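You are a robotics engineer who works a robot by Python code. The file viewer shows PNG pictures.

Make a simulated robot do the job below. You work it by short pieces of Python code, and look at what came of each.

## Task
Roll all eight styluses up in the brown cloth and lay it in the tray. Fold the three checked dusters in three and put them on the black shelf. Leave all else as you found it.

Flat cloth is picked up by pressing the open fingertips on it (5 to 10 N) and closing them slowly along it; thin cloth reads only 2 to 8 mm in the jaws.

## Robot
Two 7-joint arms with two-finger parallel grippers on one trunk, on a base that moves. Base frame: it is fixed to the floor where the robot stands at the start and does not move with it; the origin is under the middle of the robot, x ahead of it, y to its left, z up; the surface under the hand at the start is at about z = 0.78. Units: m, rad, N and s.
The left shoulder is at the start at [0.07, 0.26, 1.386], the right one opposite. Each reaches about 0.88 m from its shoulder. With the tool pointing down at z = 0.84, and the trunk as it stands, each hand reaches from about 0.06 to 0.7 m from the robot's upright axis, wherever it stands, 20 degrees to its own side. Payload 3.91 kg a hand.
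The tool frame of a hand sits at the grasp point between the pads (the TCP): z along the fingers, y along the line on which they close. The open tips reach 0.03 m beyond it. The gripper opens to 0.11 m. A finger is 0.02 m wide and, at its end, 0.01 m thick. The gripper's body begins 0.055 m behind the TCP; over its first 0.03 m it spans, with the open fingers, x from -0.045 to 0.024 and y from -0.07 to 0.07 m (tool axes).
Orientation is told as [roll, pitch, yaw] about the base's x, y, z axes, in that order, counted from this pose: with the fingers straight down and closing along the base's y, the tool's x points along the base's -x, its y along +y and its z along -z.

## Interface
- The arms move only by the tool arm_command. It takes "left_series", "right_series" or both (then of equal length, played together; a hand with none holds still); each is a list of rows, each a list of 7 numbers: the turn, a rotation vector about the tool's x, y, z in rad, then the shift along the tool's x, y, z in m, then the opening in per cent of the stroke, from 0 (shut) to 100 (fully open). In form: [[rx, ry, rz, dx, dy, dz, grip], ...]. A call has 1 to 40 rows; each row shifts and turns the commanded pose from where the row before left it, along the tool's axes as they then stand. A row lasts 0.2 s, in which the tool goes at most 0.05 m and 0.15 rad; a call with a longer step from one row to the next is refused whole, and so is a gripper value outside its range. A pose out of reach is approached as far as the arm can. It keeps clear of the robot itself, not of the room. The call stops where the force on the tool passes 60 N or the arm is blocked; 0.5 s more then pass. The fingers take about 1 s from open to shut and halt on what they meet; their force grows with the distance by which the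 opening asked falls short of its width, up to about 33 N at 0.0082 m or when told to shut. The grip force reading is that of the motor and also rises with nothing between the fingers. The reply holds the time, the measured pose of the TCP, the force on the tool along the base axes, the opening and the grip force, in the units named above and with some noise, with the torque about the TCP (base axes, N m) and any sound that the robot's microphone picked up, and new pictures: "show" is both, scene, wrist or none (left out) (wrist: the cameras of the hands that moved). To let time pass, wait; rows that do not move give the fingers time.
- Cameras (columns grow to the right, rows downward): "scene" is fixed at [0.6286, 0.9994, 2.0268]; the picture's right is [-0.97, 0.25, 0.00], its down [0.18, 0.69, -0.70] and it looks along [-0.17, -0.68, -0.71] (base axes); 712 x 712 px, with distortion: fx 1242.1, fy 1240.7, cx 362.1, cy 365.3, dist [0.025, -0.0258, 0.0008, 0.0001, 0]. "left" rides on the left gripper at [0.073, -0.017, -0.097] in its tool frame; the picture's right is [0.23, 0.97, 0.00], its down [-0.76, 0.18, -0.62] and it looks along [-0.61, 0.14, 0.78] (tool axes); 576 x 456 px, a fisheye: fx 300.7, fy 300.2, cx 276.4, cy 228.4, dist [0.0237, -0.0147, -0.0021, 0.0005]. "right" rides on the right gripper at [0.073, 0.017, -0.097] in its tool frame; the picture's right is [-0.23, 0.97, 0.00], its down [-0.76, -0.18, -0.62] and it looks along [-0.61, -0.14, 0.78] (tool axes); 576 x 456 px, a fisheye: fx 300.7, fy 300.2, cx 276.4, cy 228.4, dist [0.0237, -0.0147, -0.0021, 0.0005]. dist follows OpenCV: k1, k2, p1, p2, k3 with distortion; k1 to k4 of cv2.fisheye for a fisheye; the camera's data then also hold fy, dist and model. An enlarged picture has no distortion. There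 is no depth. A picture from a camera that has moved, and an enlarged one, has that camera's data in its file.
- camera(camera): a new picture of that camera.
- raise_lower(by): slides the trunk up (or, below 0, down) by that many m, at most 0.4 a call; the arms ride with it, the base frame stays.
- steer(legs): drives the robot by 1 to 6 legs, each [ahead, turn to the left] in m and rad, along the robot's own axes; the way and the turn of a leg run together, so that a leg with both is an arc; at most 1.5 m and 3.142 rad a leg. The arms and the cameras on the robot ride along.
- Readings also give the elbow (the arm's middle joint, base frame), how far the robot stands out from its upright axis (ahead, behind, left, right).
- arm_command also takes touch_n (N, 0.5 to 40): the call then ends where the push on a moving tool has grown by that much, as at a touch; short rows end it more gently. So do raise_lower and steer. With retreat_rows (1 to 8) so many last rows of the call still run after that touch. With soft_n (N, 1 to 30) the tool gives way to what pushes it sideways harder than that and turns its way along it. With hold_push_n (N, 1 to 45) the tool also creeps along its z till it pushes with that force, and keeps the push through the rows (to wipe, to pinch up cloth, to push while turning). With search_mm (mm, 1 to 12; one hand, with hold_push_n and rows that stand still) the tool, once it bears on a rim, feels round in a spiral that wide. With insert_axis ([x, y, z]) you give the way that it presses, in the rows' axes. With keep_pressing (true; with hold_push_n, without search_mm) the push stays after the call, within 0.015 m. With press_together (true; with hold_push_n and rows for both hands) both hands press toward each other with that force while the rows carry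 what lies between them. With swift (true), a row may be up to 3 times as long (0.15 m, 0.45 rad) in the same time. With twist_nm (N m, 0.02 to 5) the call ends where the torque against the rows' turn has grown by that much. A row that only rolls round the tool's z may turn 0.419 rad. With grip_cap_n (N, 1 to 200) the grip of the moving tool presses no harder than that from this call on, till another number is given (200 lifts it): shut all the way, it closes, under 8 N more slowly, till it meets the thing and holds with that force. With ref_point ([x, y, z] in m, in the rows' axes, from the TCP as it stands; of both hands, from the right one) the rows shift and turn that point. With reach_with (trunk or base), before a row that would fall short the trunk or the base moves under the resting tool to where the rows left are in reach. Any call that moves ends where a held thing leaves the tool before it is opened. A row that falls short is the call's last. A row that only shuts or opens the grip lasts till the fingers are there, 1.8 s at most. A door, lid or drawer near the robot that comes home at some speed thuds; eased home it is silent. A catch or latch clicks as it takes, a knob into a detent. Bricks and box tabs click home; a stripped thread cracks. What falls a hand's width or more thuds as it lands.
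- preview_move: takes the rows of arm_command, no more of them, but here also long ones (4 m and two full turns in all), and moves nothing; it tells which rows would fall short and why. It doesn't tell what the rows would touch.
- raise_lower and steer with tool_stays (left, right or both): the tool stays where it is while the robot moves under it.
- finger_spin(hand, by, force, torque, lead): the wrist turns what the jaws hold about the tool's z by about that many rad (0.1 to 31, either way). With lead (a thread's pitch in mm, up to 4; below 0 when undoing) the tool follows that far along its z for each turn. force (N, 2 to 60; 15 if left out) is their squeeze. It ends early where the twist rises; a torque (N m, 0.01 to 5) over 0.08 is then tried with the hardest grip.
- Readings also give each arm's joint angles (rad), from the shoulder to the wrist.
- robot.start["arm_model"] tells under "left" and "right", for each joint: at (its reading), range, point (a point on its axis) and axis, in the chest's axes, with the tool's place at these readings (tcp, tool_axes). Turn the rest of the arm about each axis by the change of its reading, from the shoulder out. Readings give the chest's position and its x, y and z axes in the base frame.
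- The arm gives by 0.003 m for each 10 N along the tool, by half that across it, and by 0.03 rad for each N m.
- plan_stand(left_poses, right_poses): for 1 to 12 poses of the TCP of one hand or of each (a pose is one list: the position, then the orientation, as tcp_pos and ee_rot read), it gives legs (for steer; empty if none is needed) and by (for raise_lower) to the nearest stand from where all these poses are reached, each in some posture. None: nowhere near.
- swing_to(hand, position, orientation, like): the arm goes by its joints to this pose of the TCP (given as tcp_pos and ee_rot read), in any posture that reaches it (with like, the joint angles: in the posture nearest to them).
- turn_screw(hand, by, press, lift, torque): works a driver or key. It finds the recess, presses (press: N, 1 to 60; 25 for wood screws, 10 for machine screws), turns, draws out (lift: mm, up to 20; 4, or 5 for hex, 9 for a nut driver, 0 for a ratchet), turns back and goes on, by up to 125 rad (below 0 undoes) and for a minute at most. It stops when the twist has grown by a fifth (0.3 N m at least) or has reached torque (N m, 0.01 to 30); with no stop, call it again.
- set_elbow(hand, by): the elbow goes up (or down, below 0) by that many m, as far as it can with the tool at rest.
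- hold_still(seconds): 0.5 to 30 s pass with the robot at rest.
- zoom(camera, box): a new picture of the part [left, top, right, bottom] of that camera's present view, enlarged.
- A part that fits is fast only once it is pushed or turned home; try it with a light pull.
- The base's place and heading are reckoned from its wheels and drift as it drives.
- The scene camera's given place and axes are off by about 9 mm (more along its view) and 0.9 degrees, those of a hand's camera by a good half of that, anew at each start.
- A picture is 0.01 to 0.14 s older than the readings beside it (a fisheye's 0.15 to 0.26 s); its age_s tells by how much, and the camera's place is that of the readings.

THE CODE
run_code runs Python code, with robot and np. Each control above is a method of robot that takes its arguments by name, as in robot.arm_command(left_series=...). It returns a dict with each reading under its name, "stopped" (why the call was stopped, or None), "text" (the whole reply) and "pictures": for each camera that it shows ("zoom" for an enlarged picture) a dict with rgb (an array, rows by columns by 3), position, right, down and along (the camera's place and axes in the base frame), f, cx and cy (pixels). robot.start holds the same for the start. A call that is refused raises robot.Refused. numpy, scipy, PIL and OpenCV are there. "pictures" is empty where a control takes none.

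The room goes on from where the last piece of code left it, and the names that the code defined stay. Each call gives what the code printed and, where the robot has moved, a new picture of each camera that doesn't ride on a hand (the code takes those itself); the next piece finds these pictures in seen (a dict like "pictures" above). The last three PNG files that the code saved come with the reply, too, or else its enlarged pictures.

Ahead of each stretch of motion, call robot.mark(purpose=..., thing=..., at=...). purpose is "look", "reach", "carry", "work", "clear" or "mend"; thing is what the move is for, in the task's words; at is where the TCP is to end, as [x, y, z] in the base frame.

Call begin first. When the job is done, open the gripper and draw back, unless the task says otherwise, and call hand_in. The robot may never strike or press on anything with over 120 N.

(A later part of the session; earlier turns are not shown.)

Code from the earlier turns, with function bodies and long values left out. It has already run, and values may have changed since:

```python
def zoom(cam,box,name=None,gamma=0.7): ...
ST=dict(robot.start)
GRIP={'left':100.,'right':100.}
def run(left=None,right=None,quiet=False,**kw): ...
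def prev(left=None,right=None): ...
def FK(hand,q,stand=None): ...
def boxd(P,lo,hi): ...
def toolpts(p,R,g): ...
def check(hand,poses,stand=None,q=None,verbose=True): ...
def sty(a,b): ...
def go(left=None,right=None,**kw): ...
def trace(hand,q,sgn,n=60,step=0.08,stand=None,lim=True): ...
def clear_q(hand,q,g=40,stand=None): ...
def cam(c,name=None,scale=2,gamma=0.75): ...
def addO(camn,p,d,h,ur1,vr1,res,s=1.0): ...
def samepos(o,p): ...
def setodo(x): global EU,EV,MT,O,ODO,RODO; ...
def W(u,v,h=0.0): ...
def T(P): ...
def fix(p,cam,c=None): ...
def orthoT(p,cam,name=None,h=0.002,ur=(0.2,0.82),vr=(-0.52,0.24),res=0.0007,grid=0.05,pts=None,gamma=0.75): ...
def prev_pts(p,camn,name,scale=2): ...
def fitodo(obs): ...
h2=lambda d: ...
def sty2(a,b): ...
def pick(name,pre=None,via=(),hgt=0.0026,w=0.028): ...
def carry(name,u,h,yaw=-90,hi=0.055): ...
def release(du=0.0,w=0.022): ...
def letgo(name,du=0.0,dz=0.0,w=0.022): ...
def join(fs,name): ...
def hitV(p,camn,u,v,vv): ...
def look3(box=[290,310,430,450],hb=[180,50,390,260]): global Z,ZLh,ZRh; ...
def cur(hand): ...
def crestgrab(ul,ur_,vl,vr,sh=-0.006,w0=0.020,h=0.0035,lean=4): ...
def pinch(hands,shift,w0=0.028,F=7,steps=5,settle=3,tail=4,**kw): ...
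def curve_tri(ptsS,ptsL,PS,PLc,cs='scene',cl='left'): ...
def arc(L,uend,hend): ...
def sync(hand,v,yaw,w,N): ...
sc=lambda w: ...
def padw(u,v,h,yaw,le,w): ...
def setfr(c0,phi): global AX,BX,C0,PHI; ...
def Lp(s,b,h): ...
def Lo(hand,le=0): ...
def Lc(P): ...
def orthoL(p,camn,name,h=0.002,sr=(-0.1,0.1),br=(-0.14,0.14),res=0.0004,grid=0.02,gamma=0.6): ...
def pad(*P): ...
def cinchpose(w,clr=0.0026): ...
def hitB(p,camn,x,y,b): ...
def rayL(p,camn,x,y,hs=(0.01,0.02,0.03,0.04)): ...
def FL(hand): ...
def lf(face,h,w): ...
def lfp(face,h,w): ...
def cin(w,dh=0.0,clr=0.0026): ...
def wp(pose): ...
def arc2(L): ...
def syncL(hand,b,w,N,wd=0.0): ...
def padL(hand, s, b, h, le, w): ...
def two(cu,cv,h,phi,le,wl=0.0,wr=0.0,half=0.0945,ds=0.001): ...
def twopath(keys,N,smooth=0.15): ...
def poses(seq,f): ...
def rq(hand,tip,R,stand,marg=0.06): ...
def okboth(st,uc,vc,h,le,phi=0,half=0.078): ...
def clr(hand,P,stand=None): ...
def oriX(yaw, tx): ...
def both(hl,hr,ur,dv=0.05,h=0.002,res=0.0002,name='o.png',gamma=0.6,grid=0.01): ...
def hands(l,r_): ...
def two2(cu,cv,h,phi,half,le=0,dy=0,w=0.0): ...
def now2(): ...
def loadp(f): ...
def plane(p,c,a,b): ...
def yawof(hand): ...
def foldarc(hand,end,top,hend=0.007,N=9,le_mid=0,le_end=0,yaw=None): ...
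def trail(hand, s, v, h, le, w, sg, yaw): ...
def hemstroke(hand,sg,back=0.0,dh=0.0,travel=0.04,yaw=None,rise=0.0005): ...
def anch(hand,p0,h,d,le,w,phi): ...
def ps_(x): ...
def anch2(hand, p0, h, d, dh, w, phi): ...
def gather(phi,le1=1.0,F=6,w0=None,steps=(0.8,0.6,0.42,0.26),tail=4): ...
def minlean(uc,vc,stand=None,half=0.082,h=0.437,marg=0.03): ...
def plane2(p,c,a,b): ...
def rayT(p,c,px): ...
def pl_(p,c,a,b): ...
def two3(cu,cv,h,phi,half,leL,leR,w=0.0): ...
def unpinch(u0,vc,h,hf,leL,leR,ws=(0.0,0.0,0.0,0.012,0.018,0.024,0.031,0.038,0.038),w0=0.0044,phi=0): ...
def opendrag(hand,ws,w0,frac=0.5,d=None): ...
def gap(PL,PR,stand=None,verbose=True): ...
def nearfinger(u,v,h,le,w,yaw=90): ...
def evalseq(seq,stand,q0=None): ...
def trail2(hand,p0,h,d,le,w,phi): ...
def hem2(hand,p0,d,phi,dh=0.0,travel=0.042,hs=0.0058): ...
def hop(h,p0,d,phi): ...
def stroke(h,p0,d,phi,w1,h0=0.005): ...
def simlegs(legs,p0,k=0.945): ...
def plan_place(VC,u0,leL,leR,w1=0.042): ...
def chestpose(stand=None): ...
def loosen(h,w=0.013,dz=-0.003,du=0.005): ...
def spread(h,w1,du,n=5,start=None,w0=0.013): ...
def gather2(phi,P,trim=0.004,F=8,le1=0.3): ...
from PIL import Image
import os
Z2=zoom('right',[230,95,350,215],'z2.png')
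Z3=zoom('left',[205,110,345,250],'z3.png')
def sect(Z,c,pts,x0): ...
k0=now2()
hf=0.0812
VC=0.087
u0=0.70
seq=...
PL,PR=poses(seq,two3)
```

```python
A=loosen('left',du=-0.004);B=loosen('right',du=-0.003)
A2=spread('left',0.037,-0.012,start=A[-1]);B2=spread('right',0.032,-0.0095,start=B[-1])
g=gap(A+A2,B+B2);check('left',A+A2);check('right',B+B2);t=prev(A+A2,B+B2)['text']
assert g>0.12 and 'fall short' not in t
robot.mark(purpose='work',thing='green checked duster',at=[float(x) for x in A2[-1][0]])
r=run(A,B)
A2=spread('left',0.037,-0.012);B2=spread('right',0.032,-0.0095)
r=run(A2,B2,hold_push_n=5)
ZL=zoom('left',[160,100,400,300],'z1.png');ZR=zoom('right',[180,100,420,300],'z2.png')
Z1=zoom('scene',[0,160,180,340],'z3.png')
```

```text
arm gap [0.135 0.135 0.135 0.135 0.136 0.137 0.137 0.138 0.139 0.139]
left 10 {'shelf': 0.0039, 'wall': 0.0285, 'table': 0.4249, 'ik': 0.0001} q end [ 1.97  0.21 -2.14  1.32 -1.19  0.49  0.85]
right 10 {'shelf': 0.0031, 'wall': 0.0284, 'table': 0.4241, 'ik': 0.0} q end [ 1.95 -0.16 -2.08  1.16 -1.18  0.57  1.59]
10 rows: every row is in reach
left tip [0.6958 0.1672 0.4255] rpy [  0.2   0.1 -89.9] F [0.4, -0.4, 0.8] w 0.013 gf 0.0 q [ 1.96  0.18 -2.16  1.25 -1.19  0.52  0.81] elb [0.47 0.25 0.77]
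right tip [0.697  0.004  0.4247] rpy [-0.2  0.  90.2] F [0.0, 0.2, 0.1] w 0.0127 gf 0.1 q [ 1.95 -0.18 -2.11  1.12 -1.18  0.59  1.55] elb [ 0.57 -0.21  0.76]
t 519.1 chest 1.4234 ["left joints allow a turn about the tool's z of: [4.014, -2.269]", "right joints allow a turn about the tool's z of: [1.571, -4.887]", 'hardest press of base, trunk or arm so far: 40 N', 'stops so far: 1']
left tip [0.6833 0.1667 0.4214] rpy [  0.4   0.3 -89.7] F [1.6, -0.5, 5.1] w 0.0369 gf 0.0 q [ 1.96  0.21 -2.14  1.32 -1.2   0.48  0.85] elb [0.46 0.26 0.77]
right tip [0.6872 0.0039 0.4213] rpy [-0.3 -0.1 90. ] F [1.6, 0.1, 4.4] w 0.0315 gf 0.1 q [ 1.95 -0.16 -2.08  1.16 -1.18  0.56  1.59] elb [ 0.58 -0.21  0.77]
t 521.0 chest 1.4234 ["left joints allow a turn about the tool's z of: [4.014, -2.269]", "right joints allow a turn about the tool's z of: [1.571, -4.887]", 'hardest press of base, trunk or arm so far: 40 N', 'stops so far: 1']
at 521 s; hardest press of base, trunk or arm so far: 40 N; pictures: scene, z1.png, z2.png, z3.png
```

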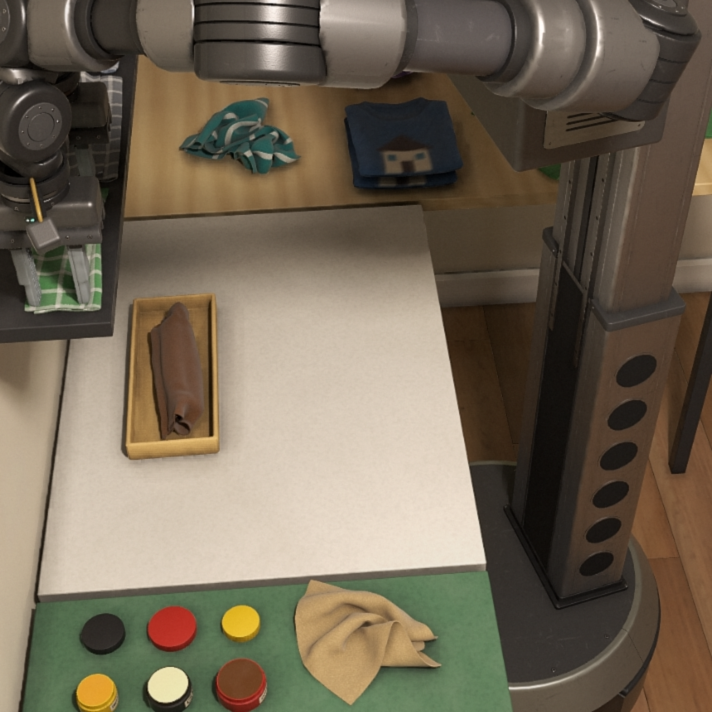

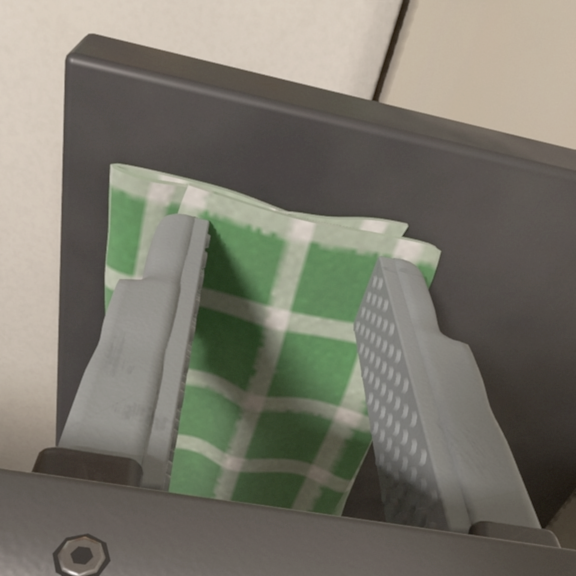

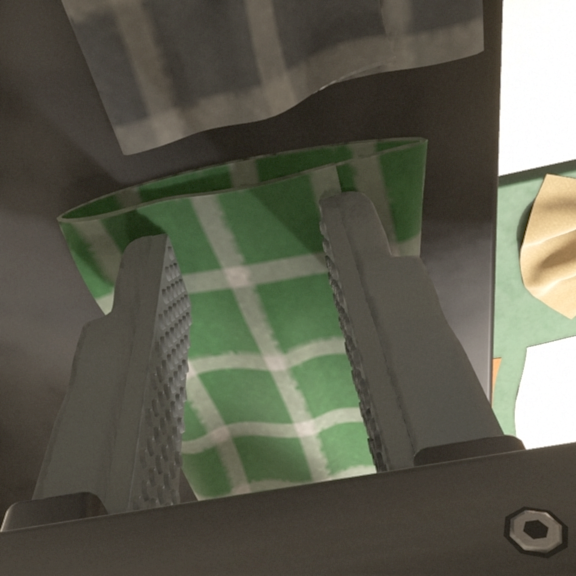

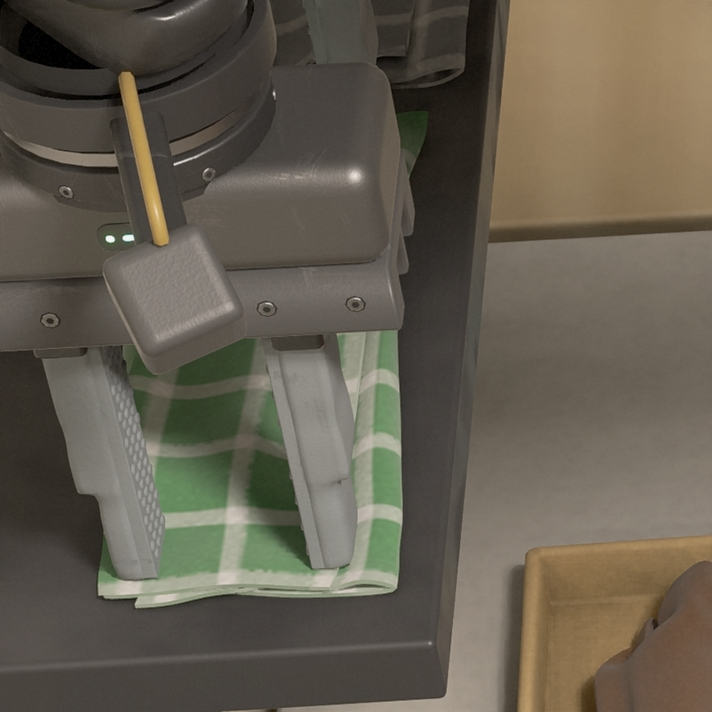

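```python
k0=now2()
seq=twopath([(k0[0],k0[1],k0[2]+0.002,k0[3],k0[4],0,0,0.0),(k0[0],k0[1],0.462,k0[3],k0[4],0,0,0.0),(0.63,0.05,0.505,2,0.10,-3,-3,0.5),(0.50,-0.045,0.52,10,0.15,-5,-5,1.0)],13,smooth=0.08)
PL,PR=poses([s[:7] for s in seq],two3)
gl,gr=GRIP['left'],GRIP['right']
f=[min(1,max(0,s[7])) for s in seq];f=[x if x>0.08 else 0 for x in f];f[-1]=1
PL=[(p,R,gl+(100-gl)*x) for (p,R,_),x in zip(PL,f)];PR=[(p,R,gr+(100-gr)*x) for (p,R,_),x in zip(PR,f)]
pad(PL,PR)
for p,q in zip(PL,PR): print(np.round(T(p[0]),3),np.round(T(q[0]),3),round(p[2]),round(q[2]))
g=gap(PL,PR);check('left',PL);check('right',PR);t=prev(PL,PR)['text']
assert g>0.12 and 'fall short' not in t
robot.mark(purpose='clear',thing='green checked duster',at=[float(x) for x in PL[-1][0]])
r=run(PL,PR)
a=cam('left','l.png');b=cam('right','r.png')
```

```text
[0.683 0.167 0.458] [0.687 0.004 0.458] 34 29
[0.683 0.167 0.47 ] [0.687 0.004 0.47 ] 34 29
[0.683 0.166 0.489] [0.687 0.003 0.489] 34 29
[0.666 0.162 0.505] [ 0.671 -0.012  0.505] 43 39
[0.644 0.155 0.521] [ 0.65  -0.032  0.521] 56 53
[0.62  0.148 0.535] [ 0.628 -0.055  0.535] 68 66
[0.589 0.139 0.539] [ 0.605 -0.085  0.539] 75 73
[0.559 0.13  0.541] [ 0.583 -0.113  0.541] 81 80
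[0.531 0.121 0.544] [ 0.563 -0.139  0.544] 87 86
[0.507 0.113 0.547] [ 0.547 -0.161  0.547] 93 92
[0.488 0.107 0.548] [ 0.534 -0.178  0.548] 97 96
[0.476 0.104 0.549] [ 0.526 -0.189  0.549] 99 99
[0.471 0.102 0.55 ] [ 0.523 -0.193  0.55 ] 100 100
[0.471 0.102 0.55 ] [ 0.523 -0.193  0.55 ] 100 100
arm gap [0.139 0.138 0.136 0.152 0.173 0.195 0.223 0.244 0.262 0.278 0.29  0.297 0.3   0.3  ]
left 14 {'shelf': 0.0067, 'wall': 0.0427, 'table': 0.4277, 'ik': 0.0002} q end [ 2.24  0.45 -1.75  2.32 -1.26  0.43  1.82]
right 14 {'shelf': 0.0067, 'wall': 0.0388, 'table': 0.4277, 'ik': 0.0001} q end [ 2.24  0.39 -1.7   2.37 -1.24  0.44  2.08]
14 rows: every row is in reach
left tip [0.4752 0.104  0.5221] rpy [  4.5   0.1 -80.3] F [0.0, -0.4, -0.1] w 0.1087 gf 0.0 q [ 2.31  0.44 -1.85  2.31 -1.17  0.44  1.8 ] elb [0.36 0.32 0.88]
right tip [ 0.5277 -0.1927  0.5207] rpy [ -4.7  -0.1 100.2] F [0.1, 0.3, 0.0] w 0.1087 gf 0.1 q [ 2.27  0.39 -1.74  2.36 -1.21  0.45  2.07] elb [ 0.56 -0.43  0.87]
t 524.2 chest 1.4238 ["left joints allow a turn about the tool's z of: [4.712, -1.047]", "right joints allow a turn about the tool's z of: [0.873, -5.061]", 'hardest press of base, trunk or arm so far: 40 N', 'stops so far: 1']
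at 524 s; hardest press of base, trunk or arm so far: 40 N; pictures: scene, l.png, r.png
```

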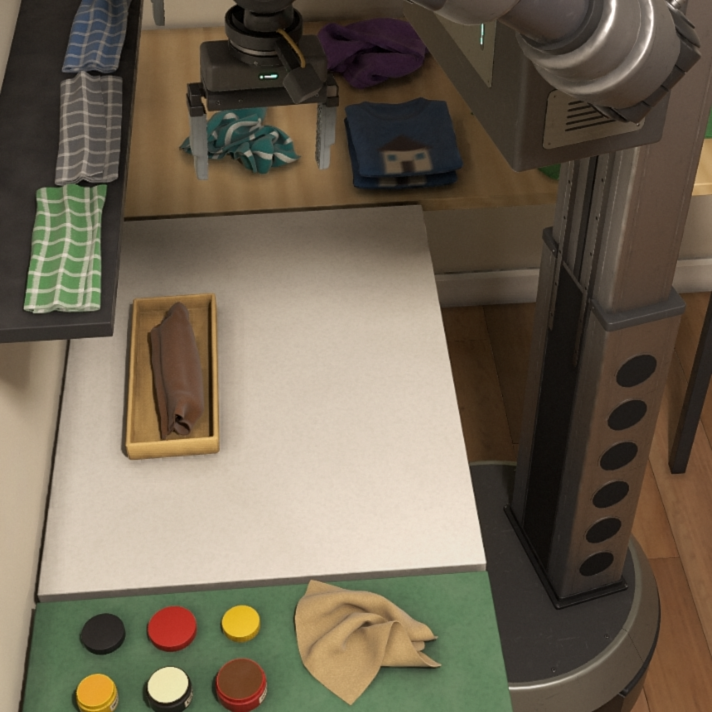

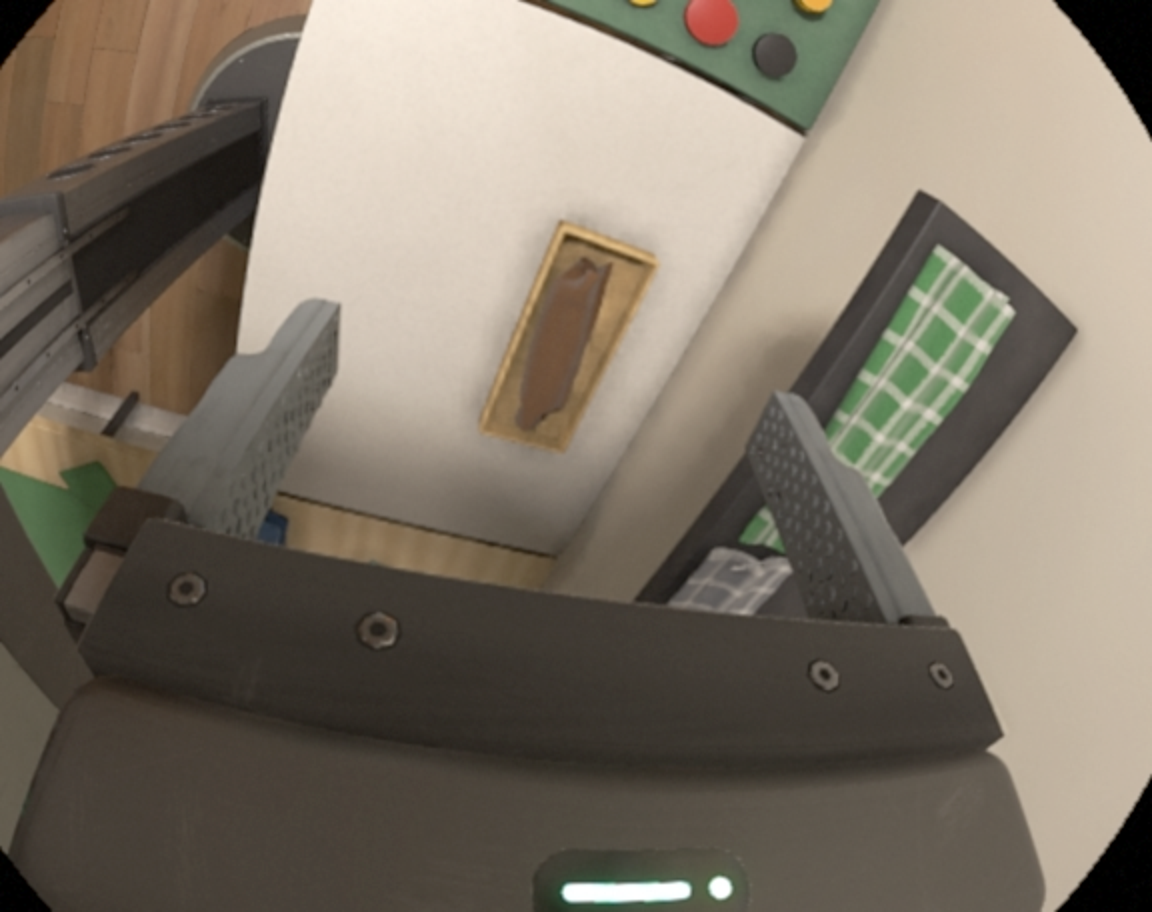

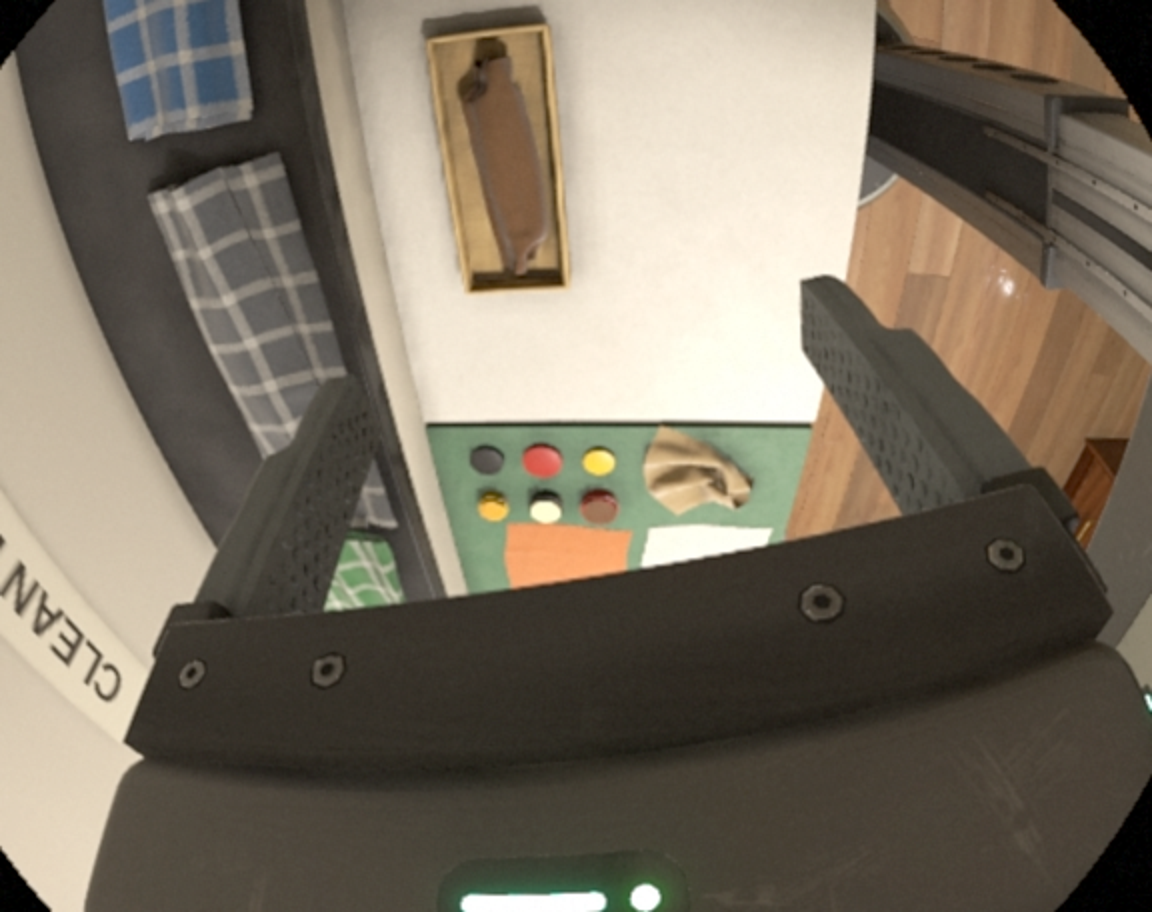

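```python
Z1=zoom('scene',[0,165,160,325],'z1.png');Z2=zoom('scene',[0,0,200,200],'z2.png');Z3=zoom('scene',[85,285,265,465],'z3.png')
Image.fromarray(np.hstack([np.array(Image.open(f'z{i}.png')) for i in (1,2,3)])).save('fin.png')
for i in (1,2,3): os.remove(f'z{i}.png')
s0=robot.start['pictures']['scene']['rgb'];s1=robot.camera(camera='scene')['pictures']['scene']['rgb']
Image.fromarray(np.hstack([s0,s1])).save('cmp.png')
orthoT(Z1,'scene','og.png',h=0.423,ur=(0.60,0.78),vr=(-0.06,0.22),res=0.0003,grid=0.02)
```

```text
at 524 s; hardest press of base, trunk or arm so far: 40 N; pictures: cmp.png, og.png
```

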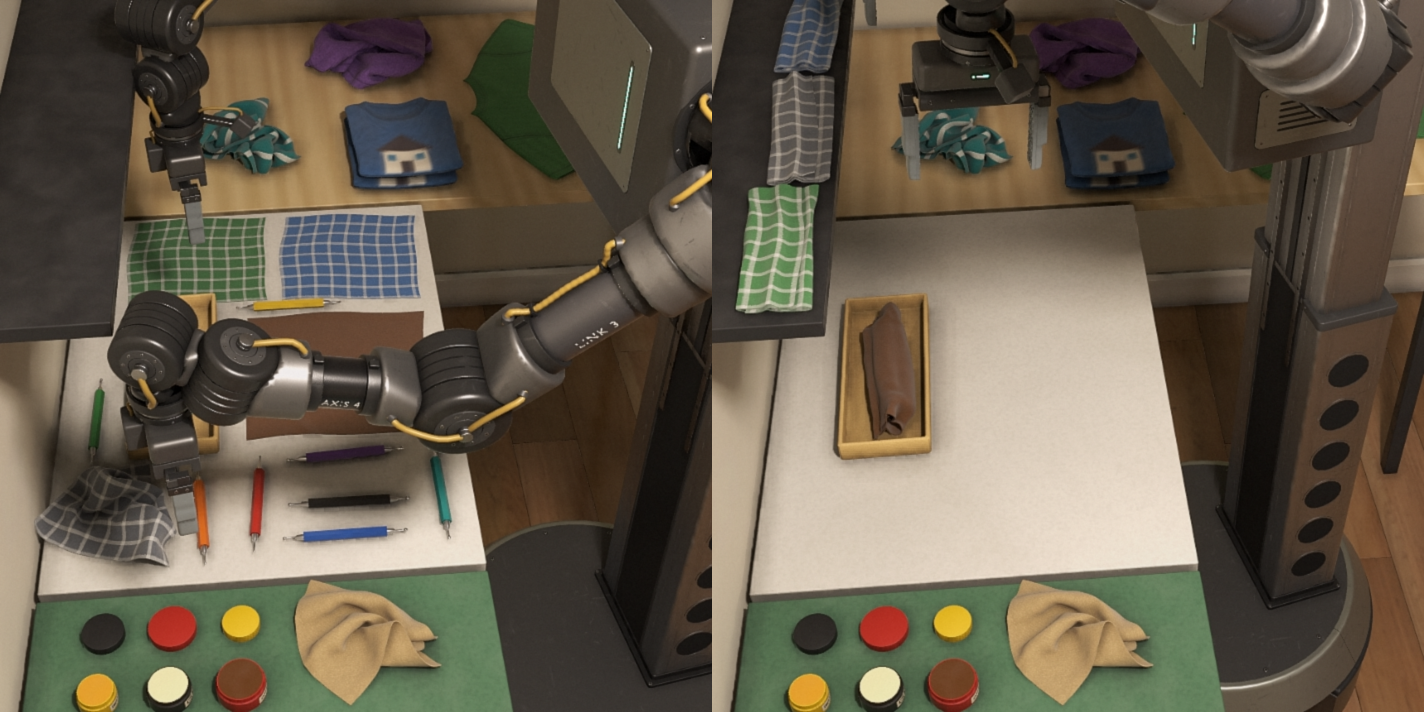

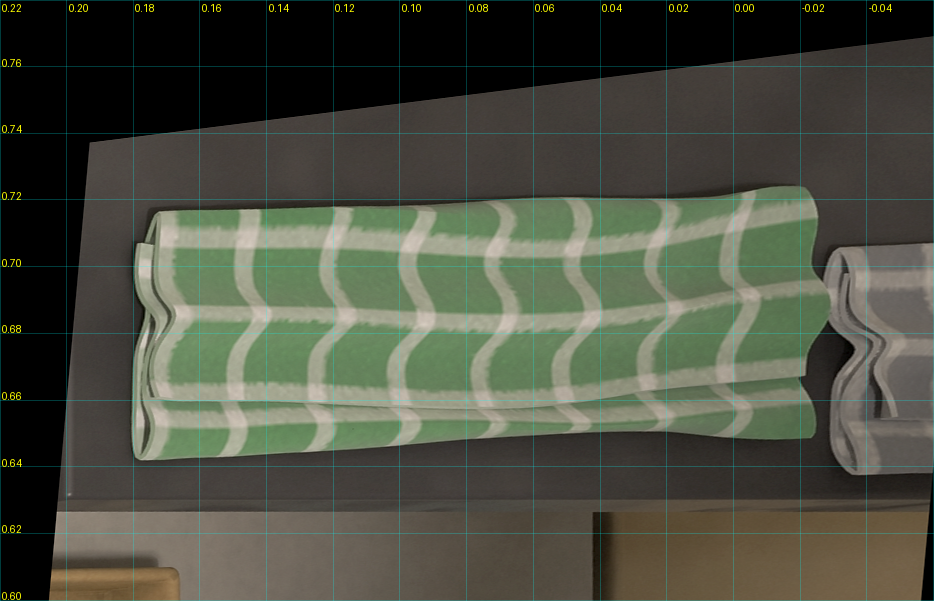

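```python
Image.open('fin.png').copy().save('final.png')
Z4=zoom('right',[200,0,310,160],'roll_r.png');Z5=zoom('left',[225,100,345,235],'roll_l.png')
```

```text
at 524 s; hardest press of base, trunk or arm so far: 40 N; pictures: roll_r.png, roll_l.png
```

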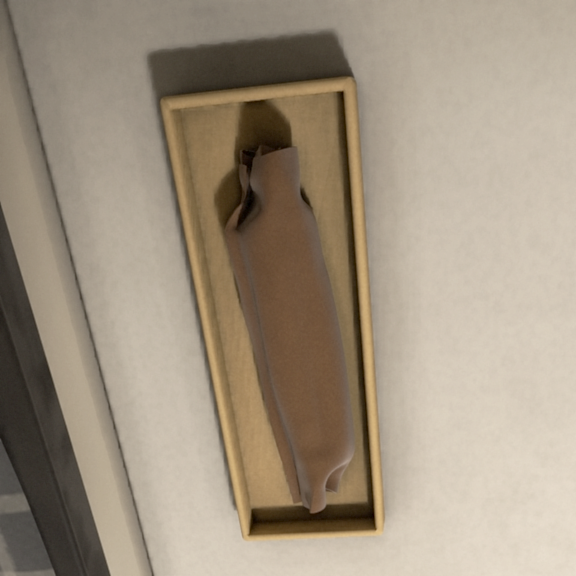

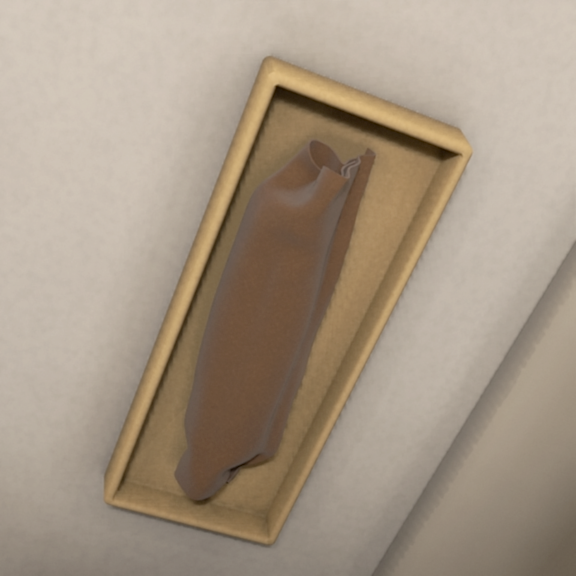

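```python
Z2=zoom('scene',[0,0,200,200],'shelf_a.png');Z6=zoom('right',[40,0,200,160],'shelf_b.png')
```

```text
at 524 s; hardest press of base, trunk or arm so far: 40 N; pictures: shelf_a.png, shelf_b.png
```

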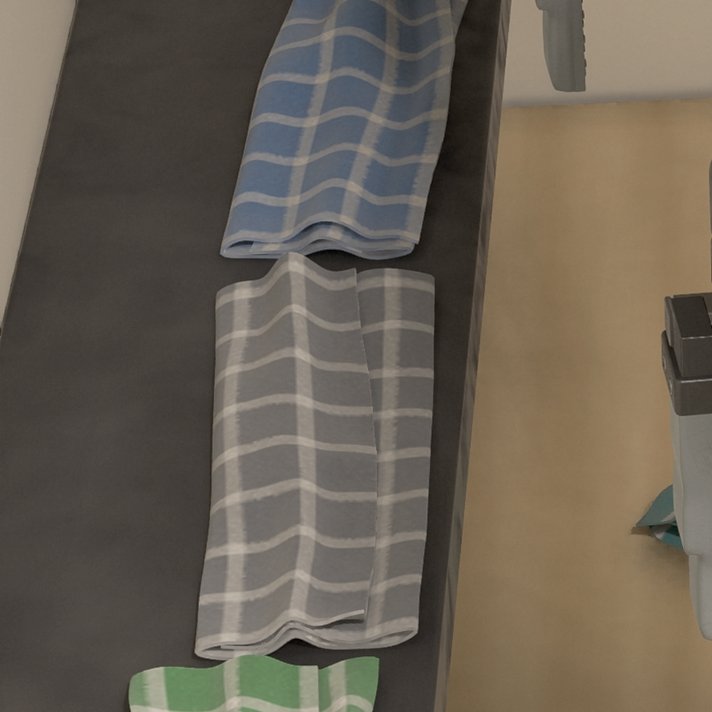

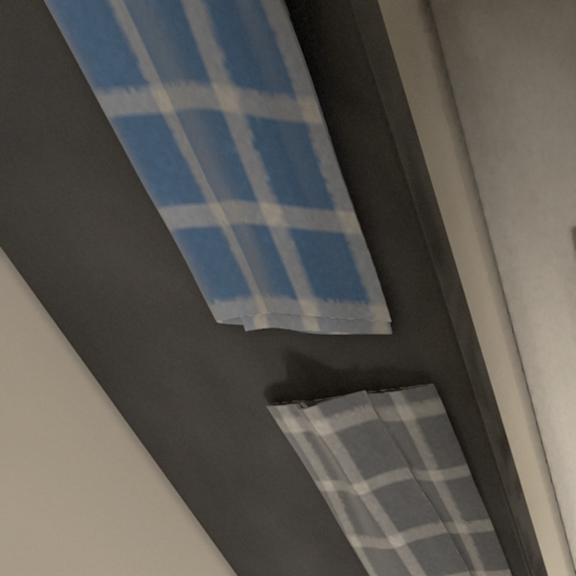

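Request:
hand_in()

```text
Handed in.
```

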